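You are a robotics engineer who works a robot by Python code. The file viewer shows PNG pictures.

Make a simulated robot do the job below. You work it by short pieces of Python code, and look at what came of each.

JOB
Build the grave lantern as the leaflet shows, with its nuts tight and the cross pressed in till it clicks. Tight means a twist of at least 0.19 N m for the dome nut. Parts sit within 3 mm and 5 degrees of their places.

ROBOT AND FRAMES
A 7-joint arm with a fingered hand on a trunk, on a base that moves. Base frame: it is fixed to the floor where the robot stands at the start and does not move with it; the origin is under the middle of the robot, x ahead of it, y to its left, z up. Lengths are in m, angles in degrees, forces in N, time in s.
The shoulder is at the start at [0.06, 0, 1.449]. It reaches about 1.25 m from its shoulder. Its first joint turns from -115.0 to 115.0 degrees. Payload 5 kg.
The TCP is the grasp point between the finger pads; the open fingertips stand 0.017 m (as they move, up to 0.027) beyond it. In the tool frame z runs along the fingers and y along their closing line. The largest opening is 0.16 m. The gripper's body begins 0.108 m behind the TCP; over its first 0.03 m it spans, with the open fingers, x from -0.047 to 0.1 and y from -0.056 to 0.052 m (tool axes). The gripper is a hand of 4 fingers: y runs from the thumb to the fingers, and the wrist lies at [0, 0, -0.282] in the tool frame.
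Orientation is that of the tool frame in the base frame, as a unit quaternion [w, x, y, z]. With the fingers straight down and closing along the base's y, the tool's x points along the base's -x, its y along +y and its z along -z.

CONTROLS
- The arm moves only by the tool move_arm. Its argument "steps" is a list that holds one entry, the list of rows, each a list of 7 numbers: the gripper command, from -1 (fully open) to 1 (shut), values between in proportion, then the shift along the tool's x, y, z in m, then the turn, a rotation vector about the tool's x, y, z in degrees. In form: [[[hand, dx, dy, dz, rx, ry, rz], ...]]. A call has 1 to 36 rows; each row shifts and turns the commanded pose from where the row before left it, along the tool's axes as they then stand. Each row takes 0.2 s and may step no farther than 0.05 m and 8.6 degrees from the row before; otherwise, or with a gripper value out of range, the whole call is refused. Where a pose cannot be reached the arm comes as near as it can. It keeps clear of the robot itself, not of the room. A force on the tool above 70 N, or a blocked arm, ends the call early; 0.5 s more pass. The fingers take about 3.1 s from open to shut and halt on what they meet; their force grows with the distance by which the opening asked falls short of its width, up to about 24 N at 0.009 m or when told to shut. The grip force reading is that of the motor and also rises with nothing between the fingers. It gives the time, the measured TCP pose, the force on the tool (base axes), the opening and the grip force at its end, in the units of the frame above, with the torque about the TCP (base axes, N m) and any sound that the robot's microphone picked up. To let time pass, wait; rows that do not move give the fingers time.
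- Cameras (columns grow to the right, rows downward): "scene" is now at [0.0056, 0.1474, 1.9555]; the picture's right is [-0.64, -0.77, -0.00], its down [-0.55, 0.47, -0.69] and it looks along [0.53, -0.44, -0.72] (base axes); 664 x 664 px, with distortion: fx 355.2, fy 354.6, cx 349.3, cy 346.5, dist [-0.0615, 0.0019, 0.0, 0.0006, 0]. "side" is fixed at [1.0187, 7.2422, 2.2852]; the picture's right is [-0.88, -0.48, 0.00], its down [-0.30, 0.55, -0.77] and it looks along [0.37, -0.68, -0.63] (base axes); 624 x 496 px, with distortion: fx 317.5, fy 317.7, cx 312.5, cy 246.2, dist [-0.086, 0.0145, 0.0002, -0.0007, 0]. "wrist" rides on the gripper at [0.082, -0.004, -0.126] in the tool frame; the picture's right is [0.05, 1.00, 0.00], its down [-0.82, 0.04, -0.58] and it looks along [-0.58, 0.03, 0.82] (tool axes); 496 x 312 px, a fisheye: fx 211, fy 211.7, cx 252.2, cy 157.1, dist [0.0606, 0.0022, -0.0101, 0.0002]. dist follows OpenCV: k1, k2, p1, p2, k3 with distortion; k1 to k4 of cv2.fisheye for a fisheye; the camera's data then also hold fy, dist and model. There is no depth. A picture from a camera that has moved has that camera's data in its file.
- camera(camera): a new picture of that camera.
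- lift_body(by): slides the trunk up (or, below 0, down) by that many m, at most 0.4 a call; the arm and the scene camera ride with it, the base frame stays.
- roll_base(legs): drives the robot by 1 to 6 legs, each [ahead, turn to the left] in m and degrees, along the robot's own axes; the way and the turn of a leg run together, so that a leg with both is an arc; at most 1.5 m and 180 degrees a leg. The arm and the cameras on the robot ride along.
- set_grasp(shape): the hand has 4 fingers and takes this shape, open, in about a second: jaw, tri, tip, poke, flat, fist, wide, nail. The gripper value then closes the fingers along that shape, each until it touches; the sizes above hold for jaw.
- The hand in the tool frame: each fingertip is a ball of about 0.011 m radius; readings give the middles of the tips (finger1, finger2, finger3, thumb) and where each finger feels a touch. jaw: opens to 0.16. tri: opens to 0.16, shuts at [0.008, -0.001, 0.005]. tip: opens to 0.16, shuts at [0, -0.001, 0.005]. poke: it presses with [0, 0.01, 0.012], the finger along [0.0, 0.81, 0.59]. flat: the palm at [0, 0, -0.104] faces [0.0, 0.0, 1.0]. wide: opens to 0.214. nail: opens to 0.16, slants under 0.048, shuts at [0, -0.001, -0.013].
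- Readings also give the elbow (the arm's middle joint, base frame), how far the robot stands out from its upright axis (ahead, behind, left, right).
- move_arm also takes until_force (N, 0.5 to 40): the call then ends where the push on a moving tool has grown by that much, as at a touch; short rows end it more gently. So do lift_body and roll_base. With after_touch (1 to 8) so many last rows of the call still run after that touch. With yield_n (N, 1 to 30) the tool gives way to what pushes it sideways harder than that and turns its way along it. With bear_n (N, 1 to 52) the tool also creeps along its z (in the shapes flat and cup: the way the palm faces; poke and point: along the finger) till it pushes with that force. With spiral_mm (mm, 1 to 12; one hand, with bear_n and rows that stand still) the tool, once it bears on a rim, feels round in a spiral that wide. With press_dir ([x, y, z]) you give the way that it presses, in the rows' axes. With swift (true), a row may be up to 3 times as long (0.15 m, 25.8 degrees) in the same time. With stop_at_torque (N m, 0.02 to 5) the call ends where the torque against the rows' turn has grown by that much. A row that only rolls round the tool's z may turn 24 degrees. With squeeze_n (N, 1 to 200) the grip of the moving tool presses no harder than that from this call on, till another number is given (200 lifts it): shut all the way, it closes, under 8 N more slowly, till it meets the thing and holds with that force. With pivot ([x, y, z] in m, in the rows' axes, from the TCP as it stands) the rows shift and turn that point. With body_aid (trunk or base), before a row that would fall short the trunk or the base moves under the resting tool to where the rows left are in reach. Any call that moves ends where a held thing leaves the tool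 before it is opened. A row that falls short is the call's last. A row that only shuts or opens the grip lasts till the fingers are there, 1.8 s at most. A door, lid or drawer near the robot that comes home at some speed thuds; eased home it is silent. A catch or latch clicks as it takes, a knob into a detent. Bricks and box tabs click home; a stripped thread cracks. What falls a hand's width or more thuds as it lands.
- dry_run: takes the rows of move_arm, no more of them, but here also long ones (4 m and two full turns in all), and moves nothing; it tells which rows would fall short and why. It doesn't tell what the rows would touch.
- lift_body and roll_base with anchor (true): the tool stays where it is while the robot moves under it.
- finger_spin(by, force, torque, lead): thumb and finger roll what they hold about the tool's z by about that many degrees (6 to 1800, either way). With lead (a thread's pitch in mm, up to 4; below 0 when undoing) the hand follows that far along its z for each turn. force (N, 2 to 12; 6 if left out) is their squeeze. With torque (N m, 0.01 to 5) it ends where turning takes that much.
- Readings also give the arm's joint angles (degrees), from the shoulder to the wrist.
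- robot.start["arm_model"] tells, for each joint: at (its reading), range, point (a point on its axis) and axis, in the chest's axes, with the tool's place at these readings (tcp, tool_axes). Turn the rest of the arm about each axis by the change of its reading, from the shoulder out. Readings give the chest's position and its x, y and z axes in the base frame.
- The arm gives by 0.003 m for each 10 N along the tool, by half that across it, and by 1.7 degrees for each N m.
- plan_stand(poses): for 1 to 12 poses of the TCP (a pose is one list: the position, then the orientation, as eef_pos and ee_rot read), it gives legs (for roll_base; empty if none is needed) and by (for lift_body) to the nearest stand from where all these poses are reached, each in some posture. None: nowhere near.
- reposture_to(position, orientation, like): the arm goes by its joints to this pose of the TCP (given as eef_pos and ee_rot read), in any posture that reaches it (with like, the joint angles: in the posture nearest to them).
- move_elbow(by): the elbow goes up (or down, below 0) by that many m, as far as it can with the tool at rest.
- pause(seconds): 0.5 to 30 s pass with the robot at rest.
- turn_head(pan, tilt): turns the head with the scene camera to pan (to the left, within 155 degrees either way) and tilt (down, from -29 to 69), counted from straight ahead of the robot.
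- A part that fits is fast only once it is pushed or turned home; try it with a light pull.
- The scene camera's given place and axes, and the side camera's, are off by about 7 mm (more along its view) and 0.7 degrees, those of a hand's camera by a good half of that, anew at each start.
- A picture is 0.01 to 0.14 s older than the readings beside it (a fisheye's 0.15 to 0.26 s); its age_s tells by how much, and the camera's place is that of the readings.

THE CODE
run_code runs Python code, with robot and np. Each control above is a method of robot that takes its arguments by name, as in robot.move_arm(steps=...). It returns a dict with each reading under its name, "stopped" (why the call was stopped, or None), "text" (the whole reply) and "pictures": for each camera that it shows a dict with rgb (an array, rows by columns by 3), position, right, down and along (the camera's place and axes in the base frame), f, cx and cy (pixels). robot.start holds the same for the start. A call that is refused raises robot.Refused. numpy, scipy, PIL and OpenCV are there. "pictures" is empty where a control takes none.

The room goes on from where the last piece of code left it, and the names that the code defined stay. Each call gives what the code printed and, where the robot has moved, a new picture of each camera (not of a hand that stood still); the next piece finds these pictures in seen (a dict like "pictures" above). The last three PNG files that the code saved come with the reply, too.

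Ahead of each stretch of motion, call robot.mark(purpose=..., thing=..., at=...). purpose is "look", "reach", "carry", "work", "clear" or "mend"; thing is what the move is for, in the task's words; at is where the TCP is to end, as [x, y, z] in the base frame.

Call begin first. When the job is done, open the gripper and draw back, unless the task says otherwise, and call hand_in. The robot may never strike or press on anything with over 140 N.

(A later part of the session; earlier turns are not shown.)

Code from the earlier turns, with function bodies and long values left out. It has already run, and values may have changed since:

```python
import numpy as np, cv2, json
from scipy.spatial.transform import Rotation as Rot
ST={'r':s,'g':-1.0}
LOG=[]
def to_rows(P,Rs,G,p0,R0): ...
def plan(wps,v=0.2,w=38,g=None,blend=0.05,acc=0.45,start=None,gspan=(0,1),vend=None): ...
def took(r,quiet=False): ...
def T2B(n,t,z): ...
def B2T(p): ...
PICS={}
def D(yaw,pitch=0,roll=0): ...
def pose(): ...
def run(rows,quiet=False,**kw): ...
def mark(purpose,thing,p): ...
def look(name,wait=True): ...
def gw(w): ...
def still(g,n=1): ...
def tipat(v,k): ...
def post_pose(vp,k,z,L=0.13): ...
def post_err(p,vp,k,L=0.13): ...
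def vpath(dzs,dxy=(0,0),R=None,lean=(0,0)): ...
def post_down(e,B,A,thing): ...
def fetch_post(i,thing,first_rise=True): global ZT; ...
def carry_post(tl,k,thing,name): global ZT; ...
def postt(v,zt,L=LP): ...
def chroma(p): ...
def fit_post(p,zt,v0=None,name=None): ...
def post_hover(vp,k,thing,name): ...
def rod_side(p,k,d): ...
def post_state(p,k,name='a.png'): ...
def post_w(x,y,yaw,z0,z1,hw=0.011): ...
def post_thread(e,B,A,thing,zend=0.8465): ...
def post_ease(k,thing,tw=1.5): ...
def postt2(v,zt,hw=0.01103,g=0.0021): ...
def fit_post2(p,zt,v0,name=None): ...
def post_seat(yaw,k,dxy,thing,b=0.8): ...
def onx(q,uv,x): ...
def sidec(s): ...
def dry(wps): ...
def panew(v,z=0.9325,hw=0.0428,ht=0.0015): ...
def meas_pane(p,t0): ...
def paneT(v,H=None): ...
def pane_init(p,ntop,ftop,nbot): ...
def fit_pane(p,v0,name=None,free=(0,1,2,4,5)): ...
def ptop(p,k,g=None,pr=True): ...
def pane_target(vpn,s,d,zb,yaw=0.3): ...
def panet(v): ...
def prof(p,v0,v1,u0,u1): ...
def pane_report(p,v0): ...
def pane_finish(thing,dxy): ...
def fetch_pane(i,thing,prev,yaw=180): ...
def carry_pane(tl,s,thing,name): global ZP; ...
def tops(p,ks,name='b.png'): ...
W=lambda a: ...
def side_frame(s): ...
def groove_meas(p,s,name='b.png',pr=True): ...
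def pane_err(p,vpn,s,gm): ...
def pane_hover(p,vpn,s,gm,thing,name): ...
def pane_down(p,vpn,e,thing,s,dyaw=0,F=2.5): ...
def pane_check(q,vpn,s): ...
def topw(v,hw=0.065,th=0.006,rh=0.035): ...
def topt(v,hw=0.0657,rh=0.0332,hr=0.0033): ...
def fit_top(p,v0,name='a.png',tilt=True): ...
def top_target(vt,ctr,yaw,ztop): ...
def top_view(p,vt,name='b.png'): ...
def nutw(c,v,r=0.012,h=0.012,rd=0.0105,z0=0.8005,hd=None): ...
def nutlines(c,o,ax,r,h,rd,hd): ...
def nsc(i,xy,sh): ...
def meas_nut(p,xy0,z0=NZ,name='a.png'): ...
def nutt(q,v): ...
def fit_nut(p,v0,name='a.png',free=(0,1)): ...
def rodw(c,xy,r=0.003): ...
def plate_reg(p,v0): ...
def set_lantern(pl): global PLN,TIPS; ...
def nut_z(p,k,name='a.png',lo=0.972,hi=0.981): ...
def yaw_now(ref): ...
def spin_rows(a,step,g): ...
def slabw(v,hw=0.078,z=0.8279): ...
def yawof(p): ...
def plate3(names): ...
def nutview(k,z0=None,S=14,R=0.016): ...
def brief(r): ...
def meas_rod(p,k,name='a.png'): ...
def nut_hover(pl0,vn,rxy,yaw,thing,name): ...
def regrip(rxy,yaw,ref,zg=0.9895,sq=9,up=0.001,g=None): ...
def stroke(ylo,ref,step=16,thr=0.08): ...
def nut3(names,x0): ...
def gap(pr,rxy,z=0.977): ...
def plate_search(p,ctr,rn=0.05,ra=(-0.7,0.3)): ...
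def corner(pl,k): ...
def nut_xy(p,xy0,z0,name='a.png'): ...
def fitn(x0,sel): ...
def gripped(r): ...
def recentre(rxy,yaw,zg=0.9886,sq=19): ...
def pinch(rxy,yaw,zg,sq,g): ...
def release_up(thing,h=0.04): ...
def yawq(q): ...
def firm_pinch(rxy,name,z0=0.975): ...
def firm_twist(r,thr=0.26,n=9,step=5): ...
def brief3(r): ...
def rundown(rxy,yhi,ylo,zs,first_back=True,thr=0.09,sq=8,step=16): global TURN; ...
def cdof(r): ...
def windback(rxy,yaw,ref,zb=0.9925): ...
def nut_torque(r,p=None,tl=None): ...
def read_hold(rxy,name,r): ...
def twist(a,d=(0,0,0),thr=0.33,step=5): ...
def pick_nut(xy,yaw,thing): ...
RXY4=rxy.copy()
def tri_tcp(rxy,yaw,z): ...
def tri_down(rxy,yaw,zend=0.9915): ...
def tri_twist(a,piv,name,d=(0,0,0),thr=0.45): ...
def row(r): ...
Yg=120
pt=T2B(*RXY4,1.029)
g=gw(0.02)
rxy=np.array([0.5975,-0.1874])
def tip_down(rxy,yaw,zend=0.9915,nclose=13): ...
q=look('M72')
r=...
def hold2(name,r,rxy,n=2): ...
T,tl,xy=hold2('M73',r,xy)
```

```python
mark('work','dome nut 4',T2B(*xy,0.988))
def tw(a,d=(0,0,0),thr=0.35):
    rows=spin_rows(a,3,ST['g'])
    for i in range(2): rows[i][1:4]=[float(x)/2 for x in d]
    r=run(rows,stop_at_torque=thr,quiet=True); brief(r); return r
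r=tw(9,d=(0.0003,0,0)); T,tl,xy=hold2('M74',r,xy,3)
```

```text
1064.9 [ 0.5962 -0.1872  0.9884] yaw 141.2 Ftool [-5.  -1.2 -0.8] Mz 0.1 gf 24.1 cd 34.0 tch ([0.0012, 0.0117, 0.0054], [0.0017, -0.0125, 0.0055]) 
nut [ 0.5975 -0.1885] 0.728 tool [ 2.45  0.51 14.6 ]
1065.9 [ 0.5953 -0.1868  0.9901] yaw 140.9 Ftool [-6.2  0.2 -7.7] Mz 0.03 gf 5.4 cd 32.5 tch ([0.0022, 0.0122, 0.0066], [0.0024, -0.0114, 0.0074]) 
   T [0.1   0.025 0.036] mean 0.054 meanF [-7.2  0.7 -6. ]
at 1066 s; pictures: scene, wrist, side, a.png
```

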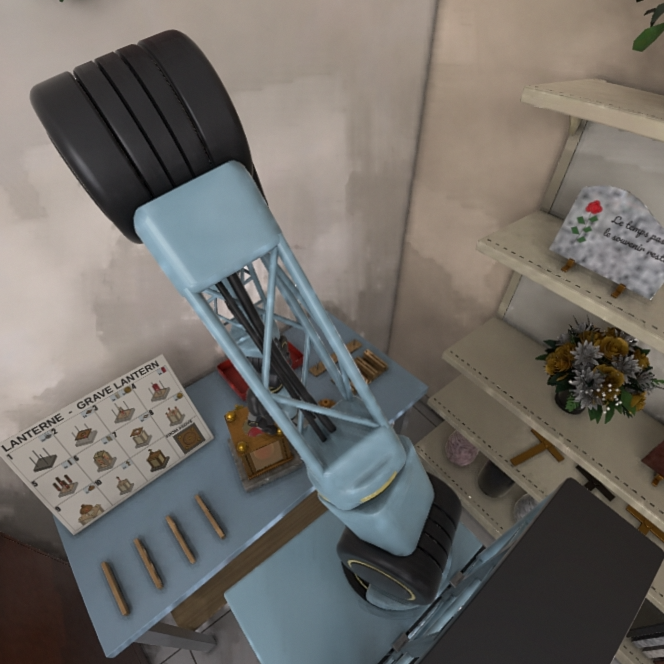

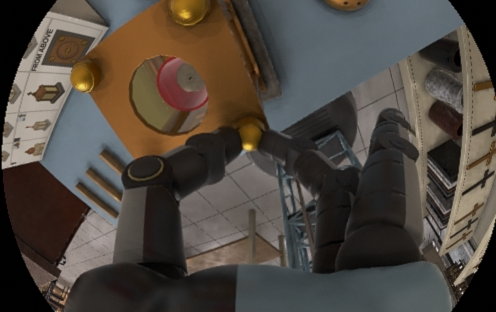

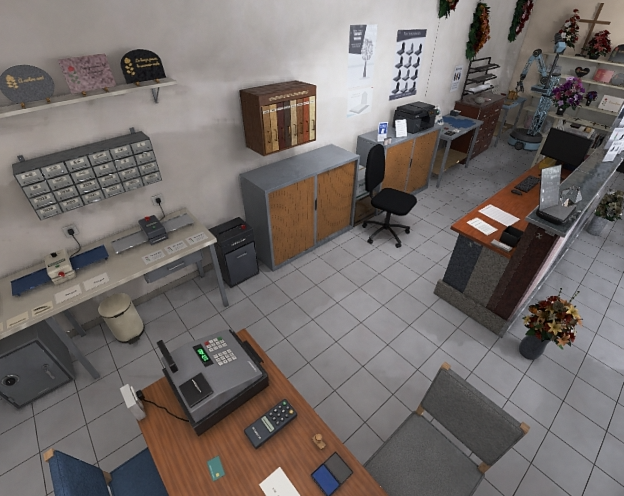

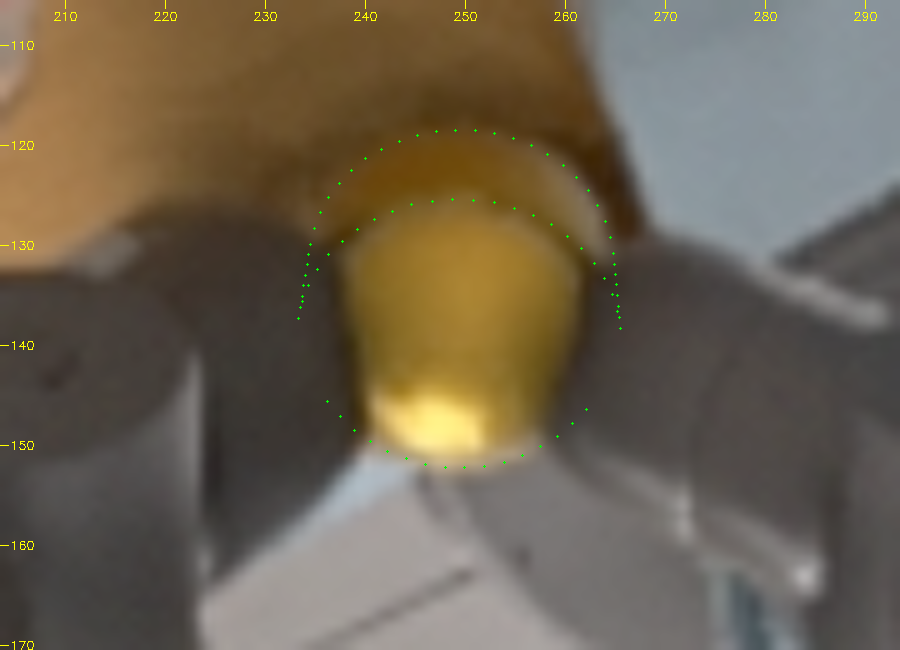

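```python
from PIL import Image
def cr(nm,box,s=8,gam=0.7):
    im=PICS[nm]['rgb'][box[1]:box[3],box[0]:box[2]].astype(float)/255
    im=(np.clip(im,0,1)**gam*255).astype(np.uint8)
    return Image.fromarray(im).resize(((box[2]-box[0])*s,(box[3]-box[1])*s),Image.BICUBIC)
ims=[cr('M66',(115,15,170,70)),cr('M69',(95,52,150,107)),cr('M70',(98,82,153,137)),cr('M72',(222,110,277,165)),cr('M66',(222,98,277,153)),cr('M58',(120,22,175,77))]
W=Image.new('RGB',(440*3,440*2))
for i,im in enumerate(ims): W.paste(im,((i%3)*440,(i//3)*440))
W.save('a.png')
ims=[cr(n,(180,105,320,185),5,0.5) for n in ['M60','M63','M64','M73']]
W=Image.new('RGB',(1400,800))
for i,im in enumerate(ims): W.paste(im,((i%2)*700,(i//2)*400))
W.save('b.png')
```

```text
at 1066 s; pictures: a.png, b.png
```

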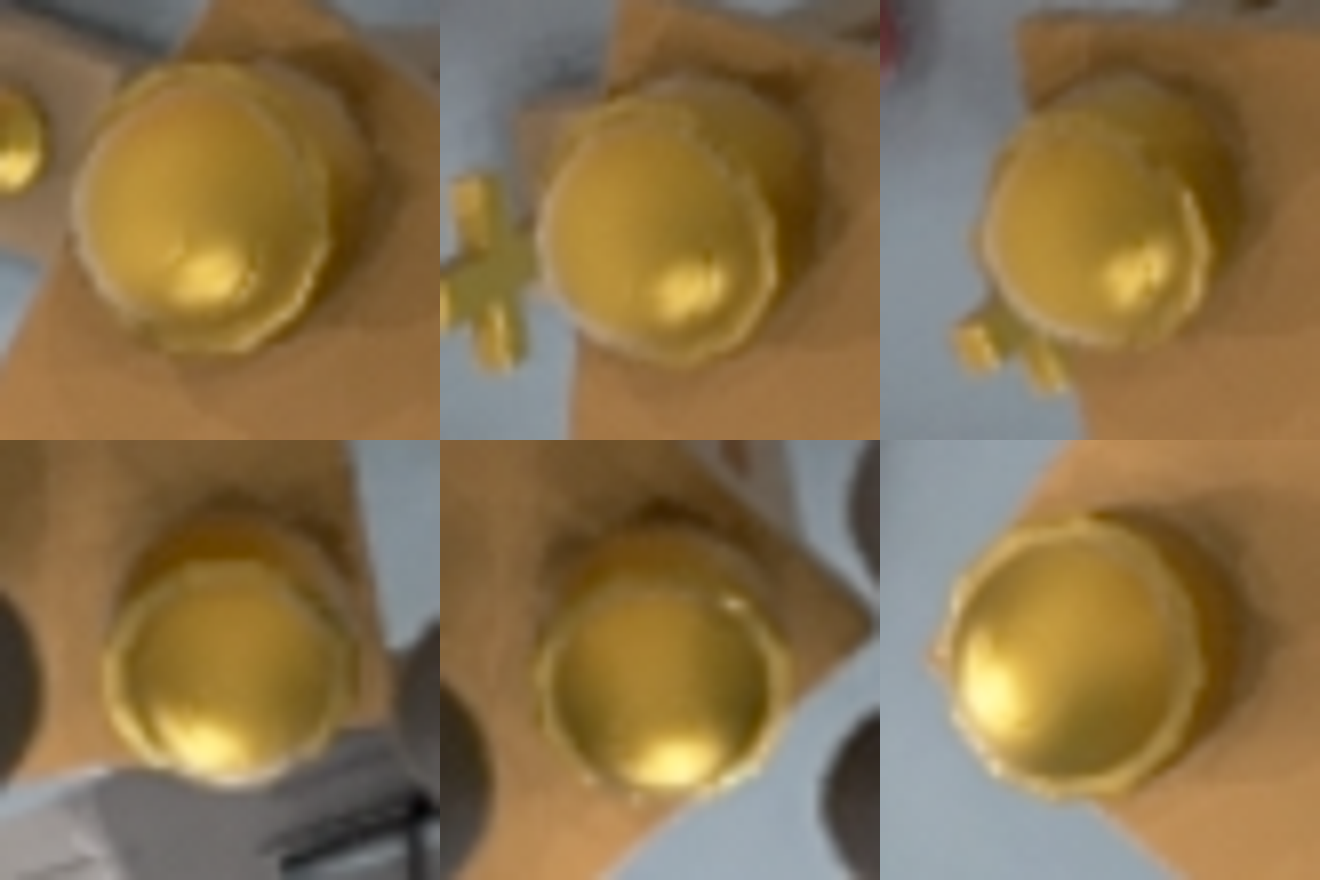

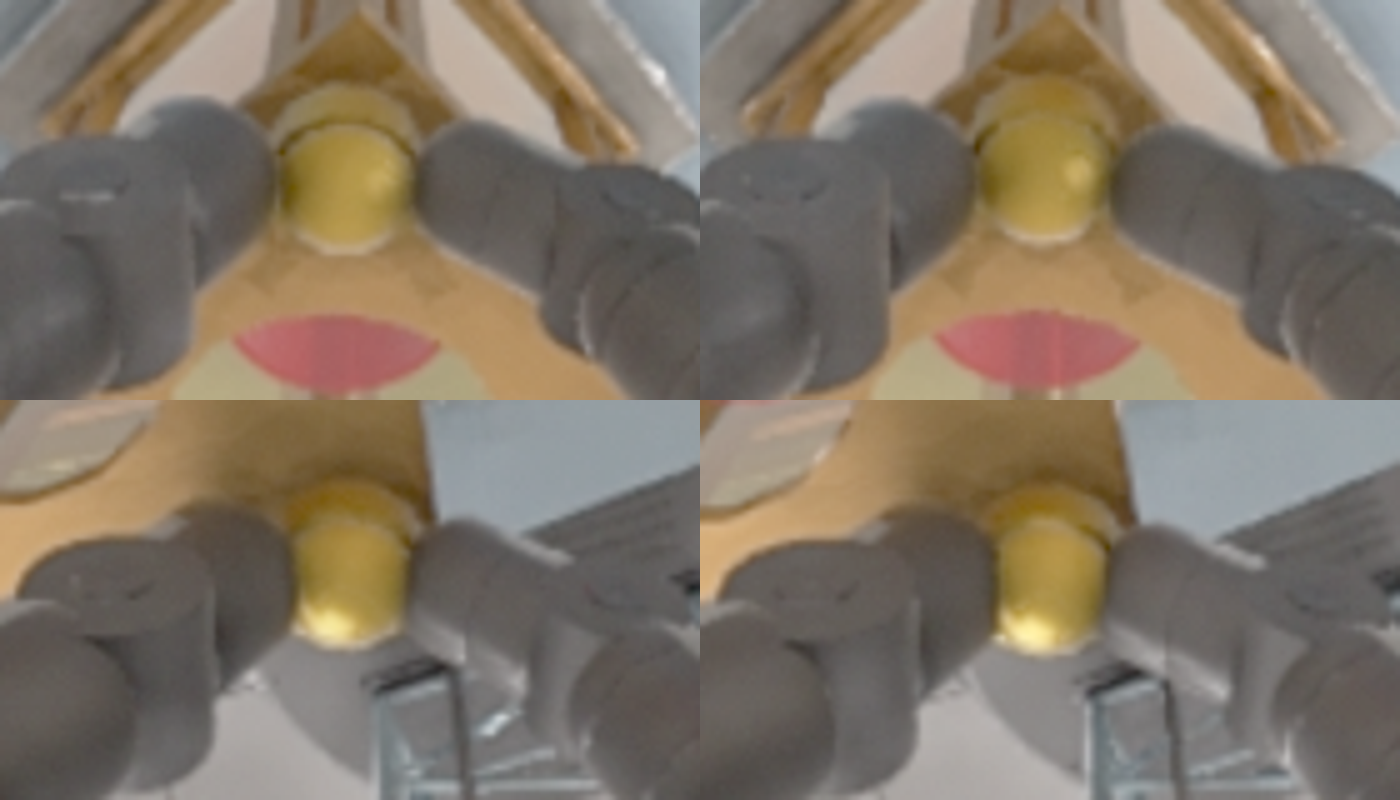

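```python
prev=None
for i,r in enumerate(LOG):
    if r['time_s']>560 and r['shape']=='tip' and r['gripper_force']>3 and r.get('touch') and prev is not None and prev['gripper_force']<2:
        row(r)
    prev=r
```

```text
570.2 tip [ 691.9 -117.9  986.9] 40 F [ 1.   0.2 -0.4] Mz 0.02 gf 10.1 f2 [-0.6 19.7  3.8] th [  0.3 -22.4   3.3]  [None, [-2, 12, 4], None, [0, -13, 4]] 
578.8 tip [ 692.7 -116.6  988.1] 40 F [-1.3 -0.2 -0.5] Mz 0.0 gf 9.6 f2 [ 0.4 18.8  6. ] th [  0.  -23.2   4.2]  [None, [-1, 11, 6], None, [1, -14, 7]] 
588.9 tip [ 694.  -116.8  988.4] 40 F [ 0.3  0.3 -6.2] Mz 0.1 gf 16.0 f2 [-0.4 16.3  6.2] th [ -0.1 -18.3   2.9]  [None, [-1, 12, 6], None, [1, -11, 4]] 
597.7 tip [ 693.8 -117.   988. ] 11 F [ 0.4 -0.1 -2.3] Mz 0.08 gf 17.0 f2 [-0.1 16.2  5.9] th [  0.4 -16.5   3.1]  [None, [-1, 12, 6], None, [1, -12, 6]] 
617.9 tip [ 695.6 -115.4  986.7] 25 F [-2.8  0.4 -1.6] Mz -0.06 gf 23.1 f2 [ 0.1 15.8  4.6] th [ -0.1 -19.3   3. ]  [None, [0, 12, 5], None, [1, -13, 4]] 
623.6 tip [ 694.5 -115.3  989.2] 356 F [ 0.3  0.  -0.4] Mz 0.05 gf 12.8 f2 [ 0.4 18.1  4.5] th [ -0.7 -22.1   3.3]  [None, [-1, 12, 6], None, [2, -12, 5]] 
633.7 tip [578.4  -8.5 818.4] 282 F [-0.1 -0.2 -1. ] Mz 0.01 gf 8.6 f2 [-0.1 19.1  6.5] th [  0.2 -22.6   4.8]  [None, [0, 11, 6], None, [-2, -15, 6]] 
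655.3 tip [ 593.7 -118.7  989.5] 134 F [ 0.2  2.5 -0.2] Mz 0.02 gf 10.1 f2 [ 0.5 20.8  5.3] th [  0.1 -21.2   2.5]  [None, [0, 12, 6], None, [0, -11, 3]] 
663.9 tip [ 594.1 -119.   990.5] 134 F [0.1 0.4 0.4] Mz 0.0 gf 9.7 f2 [ 0.2 19.8  6.3] th [  0.  -22.    3.8]  [None, [0, 13, 6], None, [0, -11, 4]] 
672.3 tip [ 594.  -120.1  989.1] 134 F [-0.2 -0.2 -0.7] Mz 0.02 gf 10.0 f2 [-0.1 20.6  5.1] th [ -0.2 -21.    4. ]  [None, [-1, 13, 6], None, [2, -11, 3]] 
680.9 tip [ 594.3 -118.9  990.3] 134 F [ 0.   2.1 -0.4] Mz 0.01 gf 9.4 f2 [-0.2 18.8  5.6] th [ -0.6 -19.8   4.6]  [None, [-1, 12, 6], None, [1, -12, 5]] 
690.4 tip [ 594.3 -118.6  989. ] 134 F [-0.2  2.   0.4] Mz 0.01 gf 13.8 f2 [ 0.2 16.7  5.6] th [  0.2 -17.9   3.7]  [None, [0, 11, 7], None, [0, -11, 5]] 
701.2 tip [ 593.5 -118.8  988.2] 134 F [-0.6  0.   0.8] Mz 0.02 gf 13.8 f2 [-0.3 16.7  5.2] th [  0.2 -18.9   3. ]  [None, [0, 12, 5], None, [0, -12, 3]] 
712.1 tip [ 591.8 -118.7  989.6] 134 F [ 0.2 -0.9 -0.5] Mz 0.02 gf 8.3 f2 [-0.2 16.3  4.8] th [  0.7 -19.3   3.6]  [None, [0, 11, 5], None, [0, -12, 4]] 
739.0 tip [620.8 -83.9 989. ] 114 F [ 0.4 -0.8  0.2] Mz -0.01 gf 9.9 f2 [ 0.5 19.7  5.6] th [ -0.3 -23.    4.5]  [None, [1, 12, 6], None, [-1, -13, 5]] 
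748.3 tip [620.6 -83.6 987.9] 358 F [ 3.3  3.1 -2. ] Mz 0.02 gf 18.6 f2 [ 0.8 15.8  5.5] th [  0.2 -19.    2.4]  [None, [-2, 12, 5], None, [-1, -13, 4]] 
758.6 tip [623.  -83.1 989.5] 58 F [ 0.7 -2.3 -0.7] Mz 0.1 gf 20.8 f2 [ 0.1 19.5  4.6] th [  0.2 -21.5   3.2]  [None, [-1, 13, 5], None, [1, -11, 4]] 
769.0 tip [620.3 -83.6 988.9] 35 F [-0.6 -0.2 -0. ] Mz -0.04 gf 24.2 f2 [-0.5 18.2  3.4] th [  0.1 -22.    2.7]  [None, [0, 11, 5], None, [-1, -12, 5]] 
783.8 tip [719.2 -99.9 987.3] 345 F [ 1.4  1.6 -1.2] Mz -0.08 gf 24.2 f2 [-0.4 16.1  5.1] th [  0.6 -19.2   1.5]  [None, [0, 12, 5], None, [-2, -13, 4]] 
820.3 tip [ 577.3 -652.   818. ] 360 F [-0.2 -0.1 -1.1] Mz -0.03 gf 8.7 f2 [-0.5 19.6  5.3] th [ -0.4 -22.2   4.6]  [None, [-1, 12, 6], None, [1, -13, 6]] 
836.2 tip [ 703.3 -199.5  989.8] 302 F [ 0.  -0.2  0.1] Mz -0.02 gf 8.2 f2 [-0.3 19.2  6.8] th [ -1.  -22.8   3.6]  [None, [0, 11, 6], None, [0, -12, 4]] 
844.8 tip [ 702.1 -200.1  989.3] 303 F [-0.  -0.6  0.3] Mz 0.01 gf 8.0 f2 [ 0.2 20.1  5.5] th [ -0.2 -22.4   4. ]  [None, [0, 12, 6], None, [1, -11, 4]] 
853.4 tip [ 704.1 -199.2  991.3] 302 F [ 0.1 -0.3 -0.6] Mz 0.03 gf 8.0 f2 [ 0.4 19.5  5.7] th [ -0.3 -24.1   4.3]  [None, [-1, 11, 6], None, [0, -12, 4]] 
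862.3 tip [ 702.9 -200.3  990.2] 303 F [ 0.2  0.4 -0.1] Mz 0.02 gf 8.3 f2 [ 0.  20.1  6.1] th [ -0.5 -21.    3.8]  [None, [-1, 12, 6], None, [1, -12, 3]] 
870.6 tip [ 702.5 -201.4  990.7] 302 F [-0.4  0.8 -0. ] Mz 0.01 gf 8.3 f2 [ 0.1 20.2  6.4] th [  0.7 -21.9   3.5]  [None, [-2, 12, 6], None, [0, -13, 5]] 
879.3 tip [ 703.4 -200.6  988.5] 303 F [-0.6  0.9  0.4] Mz 0.0 gf 7.9 f2 [ 0.  20.5  5.2] th [  0.2 -22.2   3.3]  [None, [-1, 12, 6], None, [1, -11, 4]] 
888.4 tip [ 700.9 -200.7  989.8] 302 F [-0.4  0.5  0.7] Mz -0.01 gf 10.1 f2 [ 0.7 21.2  6.4] th [  0.5 -19.6   4. ]  [None, [-1, 14, 6], None, [1, -10, 6]] 
909.2 tip [ 702.5 -200.2  989.2] 302 F [-0.2  1.9 -0.2] Mz 0.01 gf 9.4 f2 [-0.5 16.8  5.9] th [  0.1 -18.8   3.1]  [None, [0, 12, 7], None, [0, -10, 3]] 
919.4 tip [ 703.4 -199.7  988.1] 265 F [ 1.   1.5 -0.1] Mz 0.06 gf 23.8 f2 [ 0.3 19.8  5.9] th [  0.  -21.7   3.3]  [None, [-2, 12, 5], None, [0, -12, 4]] 
931.2 tip [ 580.4 -506.   819.3] 180 F [-0.8 -0.7 -4. ] Mz 0.03 gf 6.2 f2 [-0.1 20.2  7.6] th [  0.3 -23.6   5. ]  [None, [1, 13, 11], None, [0, -20, 14]] 
951.6 tip [ 598.  -187.   989.2] 207 F [-0.5  0.8 -0.3] Mz -0.02 gf 8.2 f2 [-0.6 19.8  6.6] th [ -0.3 -23.    3.2]  [None, [0, 12, 6], None, [1, -11, 3]] 
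961.0 tip [ 598.4 -186.8  991.3] 207 F [-0.8 -0.9  0.4] Mz -0.01 gf 7.5 f2 [ 0.3 20.3  5.6] th [ -0.7 -21.8   3.6]  [None, [-1, 12, 7], None, [1, -13, 4]] 
970.6 tip [ 597.8 -186.5  989.7] 207 F [0.1 0.  0.7] Mz 0.05 gf 8.2 f2 [ 0.1 19.2  6.1] th [ -0.4 -23.4   4.1]  [None, [-1, 11, 6], None, [3, -13, 4]] 
980.1 tip [ 598.1 -187.2  990.4] 207 F [ 1.2  0.4 -0.3] Mz 0.04 gf 7.2 f2 [ 0.8 19.8  5.9] th [  0.4 -22.3   2.7]  [None, [-1, 12, 6], None, [2, -12, 4]] 
989.3 tip [ 596.8 -186.6  990.5] 208 F [-0.7  2.2  0.7] Mz 0.06 gf 8.2 f2 [-0.8 22.2  5.1] th [  0.1 -21.8   2.6]  [None, [-1, 13, 5], None, [1, -11, 4]] 
999.3 tip [ 598.3 -185.8  990.3] 207 F [-0.1 -1.1  0.1] Mz 0.06 gf 8.7 f2 [-0.1 19.3  5.7] th [  0.  -21.4   4.2]  [None, [-1, 13, 6], None, [1, -12, 5]] 
1008.6 tip [ 596.6 -186.2  987.2] 207 F [0.1 0.8 0.1] Mz 0.04 gf 8.1 f2 [ 0.3 18.6  4.7] th [ -0.5 -19.    2.9]  [None, [0, 13, 5], None, [0, -10, 4]] 
1019.0 tip [ 597.3 -186.7  988.8] 207 F [ 1.2  1.9 -0.8] Mz 0.04 gf 9.7 f2 [-0.4 19.4  6.3] th [  0.3 -21.1   2.8]  [None, [-1, 12, 6], None, [1, -11, 5]] 
1029.6 tip [ 596.5 -186.8  987.7] 207 F [-0.6  1.7 -1.4] Mz -0.03 gf 10.1 f2 [ 0.3 16.9  5.8] th [  0.3 -18.1   3.1]  [None, [0, 12, 6], None, [0, -12, 5]] 
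1063.3 tip [ 597.7 -187.7  988. ] 150 F [-0.6  0.8 -1.3] Mz 0.09 gf 24.1 f2 [ 0.6 16.9  4.7] th [ -0.2 -19.2   3.6]  [None, [-1, 12, 5], None, [0, -12, 4]]
at 1066 s; pictures: none, as the robot has not moved
```

```python
for r in LOG:
    if 578<r['time_s']<627 or 738<r['time_s']<758 or 908<r['time_s']<920: 
        if r['gripper_force']>2: row(r)
```

```text
578.8 tip [ 692.7 -116.6  988.1] 40 F [-1.3 -0.2 -0.5] Mz 0.0 gf 9.6 f2 [ 0.4 18.8  6. ] th [  0.  -23.2   4.2]  [None, [-1, 11, 6], None, [1, -14, 7]] 
583.1 tip [ 693.5 -117.4  987.3] 228 F [ 0.5 -0.2 -0.8] Mz -0.01 gf 9.8 f2 [-0.5 15.5  4.7] th [  0.5 -19.1   2.7]  [None, [0, 10, 5], None, [0, -13, 5]] 
583.6 tip [ 693.4 -117.3  987.4] 228 F [-0.3  0.2 -0.6] Mz -0.01 gf 9.8 f2 [-0.5 15.5  4.7] th [  0.5 -19.1   2.7]  [None, [0, 11, 5], None, [0, -13, 5]] 
588.9 tip [ 694.  -116.8  988.4] 40 F [ 0.3  0.3 -6.2] Mz 0.1 gf 16.0 f2 [-0.4 16.3  6.2] th [ -0.1 -18.3   2.9]  [None, [-1, 12, 6], None, [1, -11, 4]] 
590.4 tip [ 692.4 -117.6  988.4] 25 F [ 3.6  1.4 -1.6] Mz 0.03 gf 16.2 f2 [-0.4 16.3  6.2] th [ -0.1 -18.3   2.9]  [None, [0, 12, 6], None, [-2, -12, 6]] in row 4: the torque grew by the amount as
590.9 tip [ 692.3 -117.7  988.5] 25 F [ 6.1  0.9 -0.6] Mz 0.03 gf 22.1 f2 [-0.4 16.3  6.2] th [ -0.5 -17.4   1.9]  [None, [0, 13, 6], None, [-2, -12, 5]] 
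592.9 tip [ 688.4 -117.4  988.7] 11 F [ 6.2  3.4 -5.9] Mz 0.1 gf 22.0 f2 [-0.2 15.2  5.1] th [  0.1 -15.5   2.2]  [None, [-3, 12, 7], None, [-1, -10, 4]] in row 6: the torque grew by the amount as
593.4 tip [ 688.4 -117.4  988.7] 11 F [ 5.9  2.6 -5.7] Mz 0.15 gf 22.2 f2 [-0.2 15.2  5.1] th [  0.1 -15.5   2.2]  [None, [-2, 12, 7], None, [-1, -10, 5]] 
597.7 tip [ 693.8 -117.   988. ] 11 F [ 0.4 -0.1 -2.3] Mz 0.08 gf 17.0 f2 [-0.1 16.2  5.9] th [  0.4 -16.5   3.1]  [None, [-1, 12, 6], None, [1, -12, 6]] 
598.2 tip [ 693.8 -117.   988. ] 11 F [ 0.2  0.8 -1.5] Mz 0.04 gf 17.3 f2 [-0.1 16.2  5.9] th [  0.4 -16.5   3.1]  [None, [0, 12, 7], None, [1, -11, 5]] 
599.6 tip [ 694.  -115.8  988.8] 359 F [ 0.8 -0.1 -2.9] Mz 0.06 gf 17.7 f2 [-0.1 16.2  5.9] th [  0.4 -16.5   3.1]  [None, [-1, 12, 6], None, [1, -11, 4]] 
608.5 tip [ 691.1 -120.6  989.8] 239 F [-14.1  -1.2  -3.7] Mz 0.18 gf 16.5 f2 [-0.8 16.   6. ] th [  0.5 -17.4   3.5]  [None, [1, 11, 6], None, [3, -12, 5]] 
609.5 tip [ 691.  -119.9  988.7] 239 F [-17.6  -3.7  -7.4] Mz 0.1 gf 16.9 f2 [-0.8 16.   6. ] th [  0.5 -17.4   3.5]  [None, [1, 11, 7], None, [4, -13, 5]] 
610.1 tip [ 691.  -119.8  988.7] 239 F [-17.9  -3.6  -7.2] Mz 0.08 gf 16.8 f2 [-0.8 16.   6. ] th [  0.5 -17.4   3.5]  [None, [1, 11, 6], None, [3, -12, 5]] 
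617.9 tip [ 695.6 -115.4  986.7] 25 F [-2.8  0.4 -1.6] Mz -0.06 gf 23.1 f2 [ 0.1 15.8  4.6] th [ -0.1 -19.3   3. ]  [None, [0, 12, 5], None, [1, -13, 4]] 
618.4 tip [ 695.6 -115.4  986.7] 25 F [-2.6  0.8 -1.4] Mz -0.05 gf 23.2 f2 [ 0.1 15.8  4.6] th [ -0.1 -19.3   3. ]  [None, [1, 12, 5], None, [0, -13, 5]] 
621.1 tip [ 693.  -114.5  991. ] 356 F [ 0.9  0.3 -9.4] Mz 0.1 gf 5.5 f2 [-0.1 14.4  4.3] th [ -0.1 -19.3   3. ]  [None, [-1, 11, 8], None, [1, -12, 8]] 
621.6 tip [ 693.  -114.5  991.1] 356 F [ 0.2  0.6 -8.6] Mz 0.12 gf 5.1 f2 [-0.1 14.4  4.3] th [ -0.1 -19.3   3. ]  [None, [-1, 11, 8], None, [1, -14, 8]] 
623.6 tip [ 694.5 -115.3  989.2] 356 F [ 0.3  0.  -0.4] Mz 0.05 gf 12.8 f2 [ 0.4 18.1  4.5] th [ -0.7 -22.1   3.3]  [None, [-1, 12, 6], None, [2, -12, 5]] 
624.4 tip [ 694.1 -115.7  988.7] 349 F [ 0.  -1.4 -3.2] Mz 0.17 gf 12.7 f2 [ 0.4 18.1  4.5] th [ -0.7 -22.1   3.3]  [None, [-1, 11, 6], None, [1, -13, 5]] 
625.1 tip [ 694.6 -115.9  988.9] 341 F [-1.3 -0.  -4.3] Mz 0.13 gf 13.3 f2 [ 0.4 18.1  4.5] th [ -0.7 -22.1   3.3]  [None, [1, 12, 6], None, [0, -13, 6]] 
625.9 tip [ 693.6 -115.3  988.7] 332 F [-1.4 -1.5 -3.6] Mz 0.03 gf 12.9 f2 [ 0.4 18.1  4.5] th [ -0.7 -22.1   3.3]  [None, [1, 12, 6], None, [-2, -12, 6]] 
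626.6 tip [ 693.1 -113.9  989.1] 324 F [-1.9  1.1 -3.1] Mz 0.09 gf 12.9 f2 [ 0.4 18.1  4.5] th [ -0.8 -20.6   3.2]  [None, [0, 11, 5], None, [-2, -12, 6]] 
739.0 tip [620.8 -83.9 989. ] 114 F [ 0.4 -0.8  0.2] Mz -0.01 gf 9.9 f2 [ 0.5 19.7  5.6] th [ -0.3 -23.    4.5]  [None, [1, 12, 6], None, [-1, -13, 5]] 
739.5 tip [620.8 -83.9 989. ] 114 F [-0.4 -1.5 -0.1] Mz -0.01 gf 8.9 f2 [ 0.5 19.7  5.6] th [ -0.3 -23.    4.5]  [None, [1, 10, 5], None, [-1, -13, 5]] 
743.2 tip [618.4 -85.6 990.1] 358 F [ 4.1  1.8 -1. ] Mz 0.06 gf 8.9 f2 [ 0.8 19.8  6. ] th [  0.  -21.6   3.4]  [None, [-4, 13, 6], None, [-4, -11, 6]] in row 14: the torque grew by the amount a
743.7 tip [618.4 -85.5 990.1] 359 F [ 4.6  1.7 -1.1] Mz 0.04 gf 9.0 f2 [ 0.8 19.8  6. ] th [  0.  -21.6   3.4]  [None, [-3, 12, 6], None, [-4, -11, 6]] 
748.3 tip [620.6 -83.6 987.9] 358 F [ 3.3  3.1 -2. ] Mz 0.02 gf 18.6 f2 [ 0.8 15.8  5.5] th [  0.2 -19.    2.4]  [None, [-2, 12, 5], None, [-1, -13, 4]] 
748.8 tip [620.6 -83.6 987.9] 358 F [ 2.9  2.9 -1.5] Mz 0.0 gf 19.1 f2 [ 0.8 15.8  5.5] th [  0.2 -19.    2.4]  [None, [-2, 13, 5], None, [-2, -13, 4]] 
752.5 tip [623.1 -83.6 989.5] 312 F [-0.6 -0.1 -4.6] Mz 0.01 gf 9.3 f2 [-0.1 17.4  5.1] th [  0.3 -20.    3.1]  [None, [2, 10, 6], None, [1, -14, 5]] 
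753.0 tip [623.2 -83.6 989.5] 312 F [-0.7  0.2 -4.8] Mz 0.01 gf 13.2 f2 [-0.2 15.9  4.3] th [  0.3 -20.    3.1]  [None, [2, 11, 6], None, [1, -14, 6]] 
909.2 tip [ 702.5 -200.2  989.2] 302 F [-0.2  1.9 -0.2] Mz 0.01 gf 9.4 f2 [-0.5 16.8  5.9] th [  0.1 -18.8   3.1]  [None, [0, 12, 7], None, [0, -10, 3]] 
913.1 tip [ 704.8 -199.9  990.8] 133 F [ 3.   0.5 -0.9] Mz 0.03 gf 9.9 f2 [ 0.3 17.9  5.6] th [  0.8 -19.9   4.1]  [None, [-2, 12, 7], None, [1, -12, 8]] in row 15: the torque grew by the amount a
913.6 tip [ 704.9 -200.   990.8] 133 F [ 3.  -0.2 -2. ] Mz 0.02 gf 9.9 f2 [ 0.3 17.9  5.6] th [  0.8 -19.9   4.1]  [None, [-2, 13, 7], None, [0, -12, 8]] 
919.4 tip [ 703.4 -199.7  988.1] 265 F [ 1.   1.5 -0.1] Mz 0.06 gf 23.8 f2 [ 0.3 19.8  5.9] th [  0.  -21.7   3.3]  [None, [-2, 12, 5], None, [0, -12, 4]]
at 1066 s; pictures: none, as the robot has not moved
```

```python
mark('mend','dome nut 4',T2B(*xy,0.9875))
g=gw(0.029)
r=run([[g,0,0,-0.0015,0,0,0]]+still(g)+[[g,0,0,0,0,0,7]],quiet=True); brief(r)
q=look('M75'); xy=nut_xy(q,xy,0.975,'a.png'); print(plate_reg(q,PLN)); brief(ST['r'])
```

```text
1067.0 [ 0.5992 -0.1892  0.9909] yaw 134.0 Ftool [-0.8 -0.3  0. ] Mz -0.03 gf 0.1 cd 50.3 tch None 
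nut [ 0.598  -0.1897] 0.77 tool [-0.21  1.11 15.89]
(array([ 0.6589, -0.1521, -0.2558]), np.float64(0.44821879998304287))
1067.5 [ 0.5989 -0.1891  0.9909] yaw 134.2 Ftool [-0.9  0.3 -0.6] Mz -0.01 gf 0.0 cd 52.9 tch None
at 1068 s; pictures: scene, wrist, side, a.png
```

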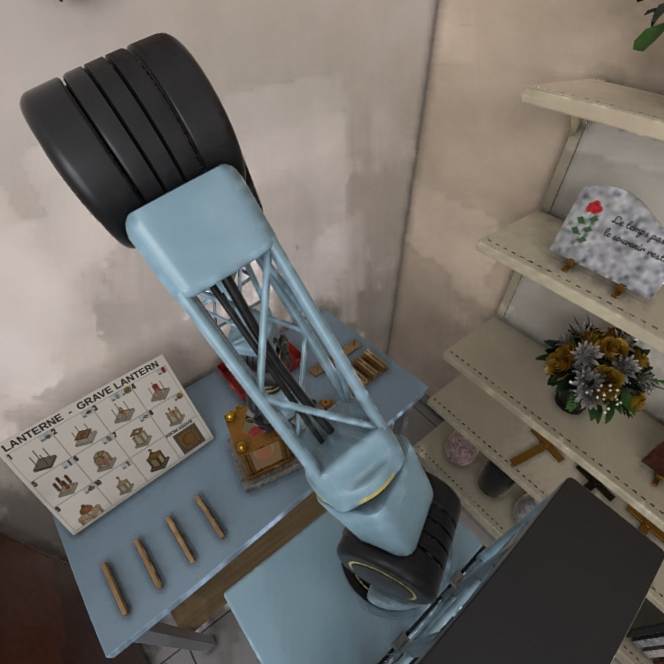

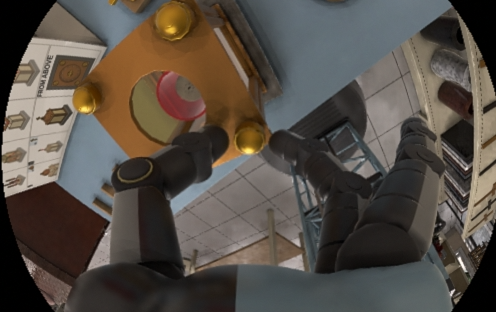

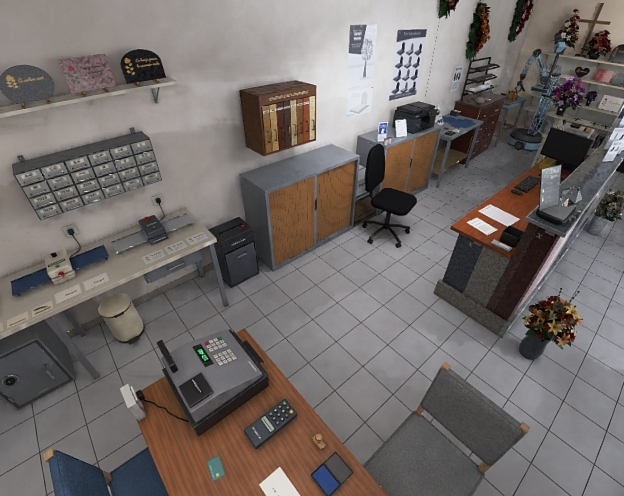

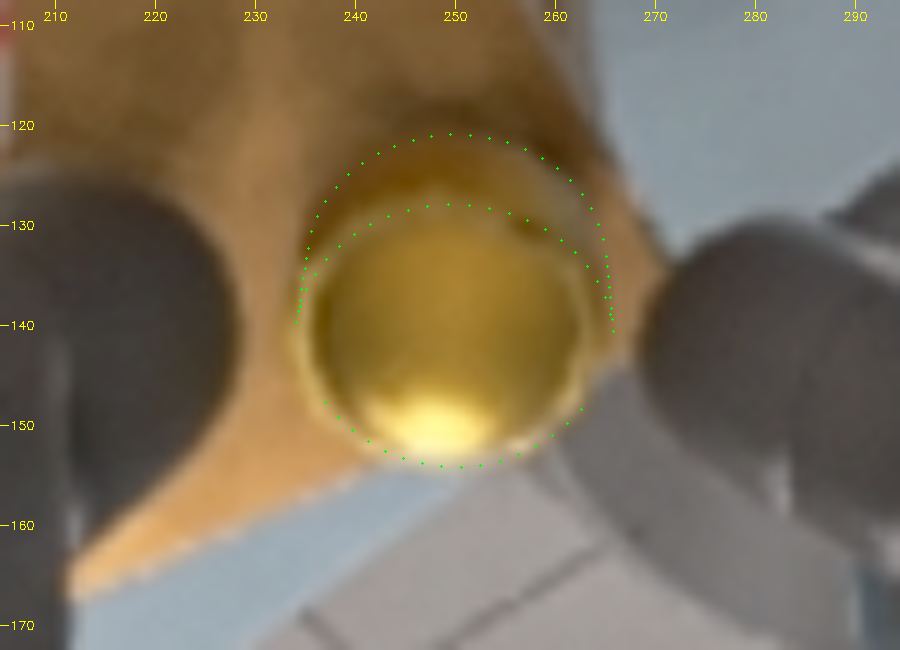

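```python
r=run([[gw(0.026),-0.0001,0.0005,0.0026,0,0,0]]+still(gw(0.002))+[[gw(0.002),0,0,0.0009,0,0,0]]+still(gw(0.002)),squeeze_n=24,quiet=True); brief(r)
T,tl,xy=hold2('M76',r,xy)
```

```text
1069.2 [ 0.598  -0.1892  0.9877] yaw 134.1 Ftool [ 0.7 -0.3 -2. ] Mz -0.07 gf 24.2 cd 33.6 tch ([-0.0004, 0.011, 0.0057], [-0.0006, -0.0115, 0.0044]) 
nut [ 0.5982 -0.1894] 0.72 tool [ 1.01  0.03 12.7 ]
1069.7 [ 0.5975 -0.1888  0.9877] yaw 134.1 Ftool [-1.  -1.4 -3.7] Mz -0.04 gf 24.0 cd 33.6 tch ([0.0017, 0.0111, 0.005], [-0.0012, -0.0124, 0.0042]) 
   T [-0.07  -0.041] mean -0.055 meanF [-1.1 -1.  -4.1]
at 1070 s; pictures: scene, wrist, side, a.png
```

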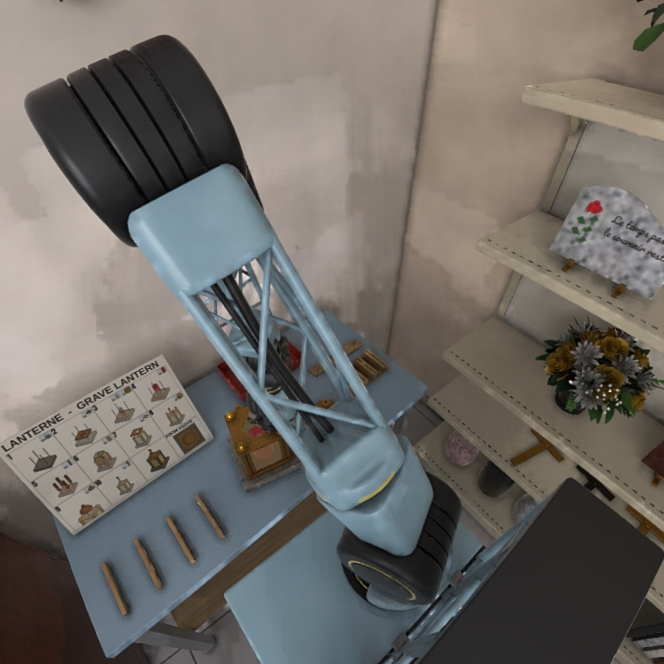

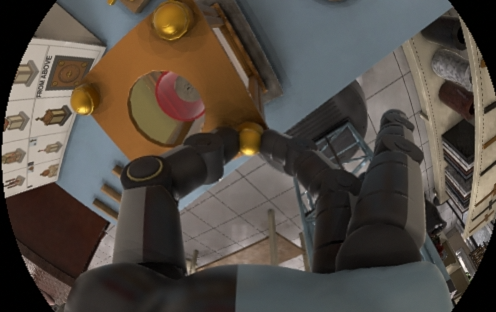

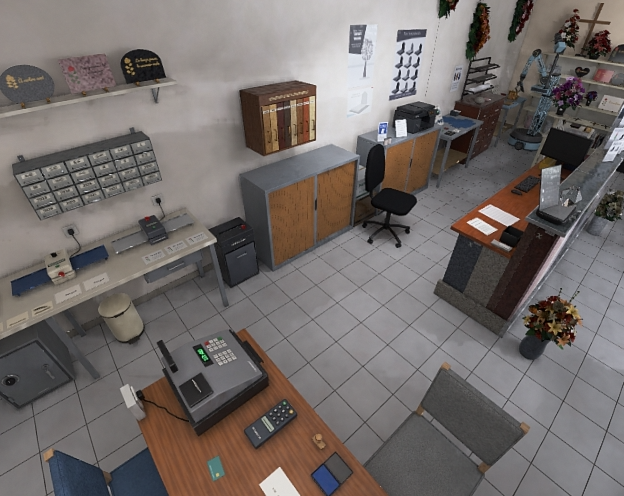

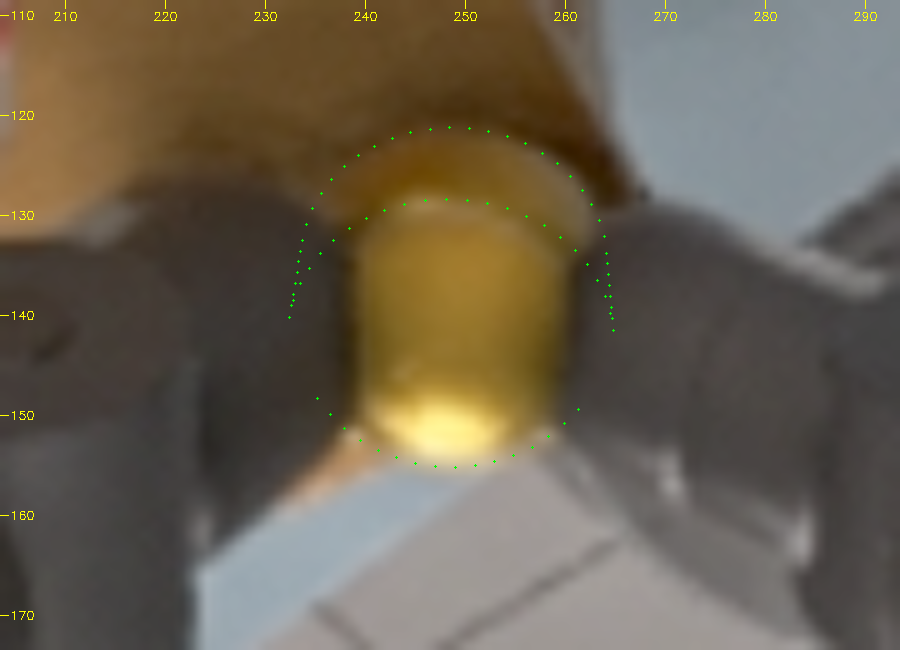

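```python
mark('work','dome nut 4',T2B(*xy,0.9875))
r=tw(10,d=(0.0005,0,0.0003),thr=0.34); T,tl,xy=hold2('M77',r,xy,2)
```

```text
1071.2 [ 0.5975 -0.189   0.9874] yaw 124.2 Ftool [ 0.6 -2.4 -4.6] Mz 0.01 gf 23.8 cd 33.6 tch ([-0.0006, 0.011, 0.0054], [0.0003, -0.0125, 0.0045]) 
nut [ 0.5978 -0.1888] 0.727 tool [ 0.31 -0.64 12.56]
1071.7 [ 0.5971 -0.189   0.9876] yaw 124.4 Ftool [ 0.4 -1.9 -5.7] Mz 0.04 gf 24.7 cd 33.6 tch ([0.0008, 0.0106, 0.0054], [0.0003, -0.0122, 0.0039]) 
   T [0.01 0.04] mean 0.025 meanF [ 0.6 -1.8 -4.6]
at 1072 s; pictures: scene, wrist, side, a.png
```

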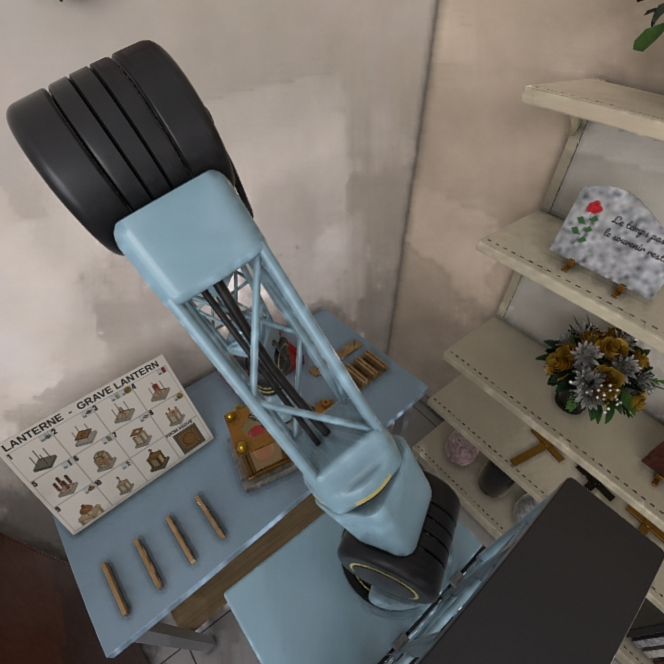

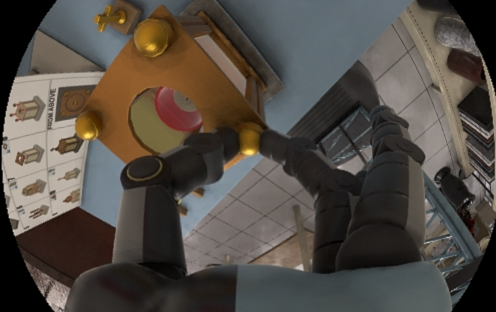

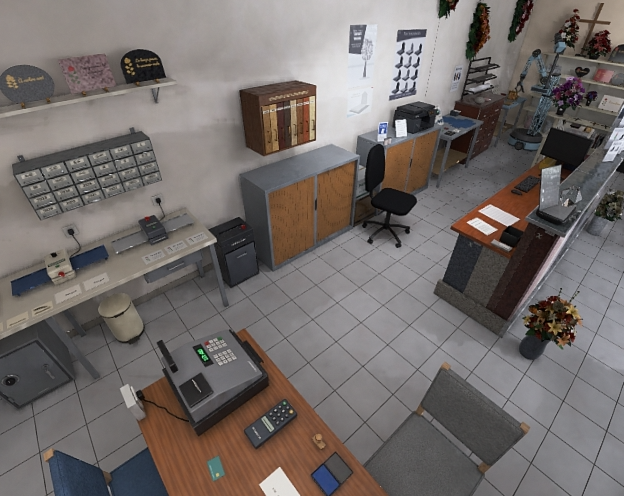

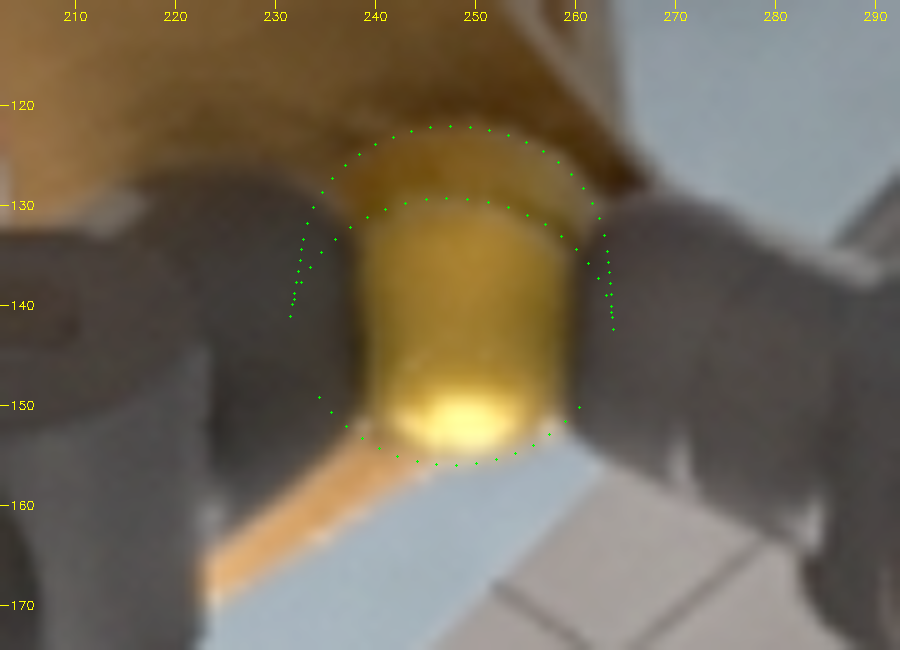

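```python
r=tw(8,d=(0.0002,0,0),thr=0.28); T,tl,xy=hold2('M78',r,xy,2)
```

```text
1072.6 [ 0.5974 -0.1892  0.9878] yaw 477.0 Ftool [ 1.   0.1 -4.1] Mz 0.3 gf 23.8 cd 33.6 tch ([-0.0006, 0.0114, 0.0047], [0.0013, -0.0118, 0.0039]) 
nut [ 0.5979 -0.1887] 0.612 tool [ 0.37 -0.32 12.7 ]
1073.1 [ 0.5975 -0.1886  0.9877] yaw 477.0 Ftool [-0.9 -0.9 -3.8] Mz 0.25 gf 23.8 cd 33.6 tch ([-0.0008, 0.0109, 0.005], [0.0012, -0.0119, 0.0048]) 
   T [0.3  0.25] mean 0.275 meanF [ 0.3 -0.4 -4. ]
at 1073 s; pictures: scene, wrist, side, a.png
```

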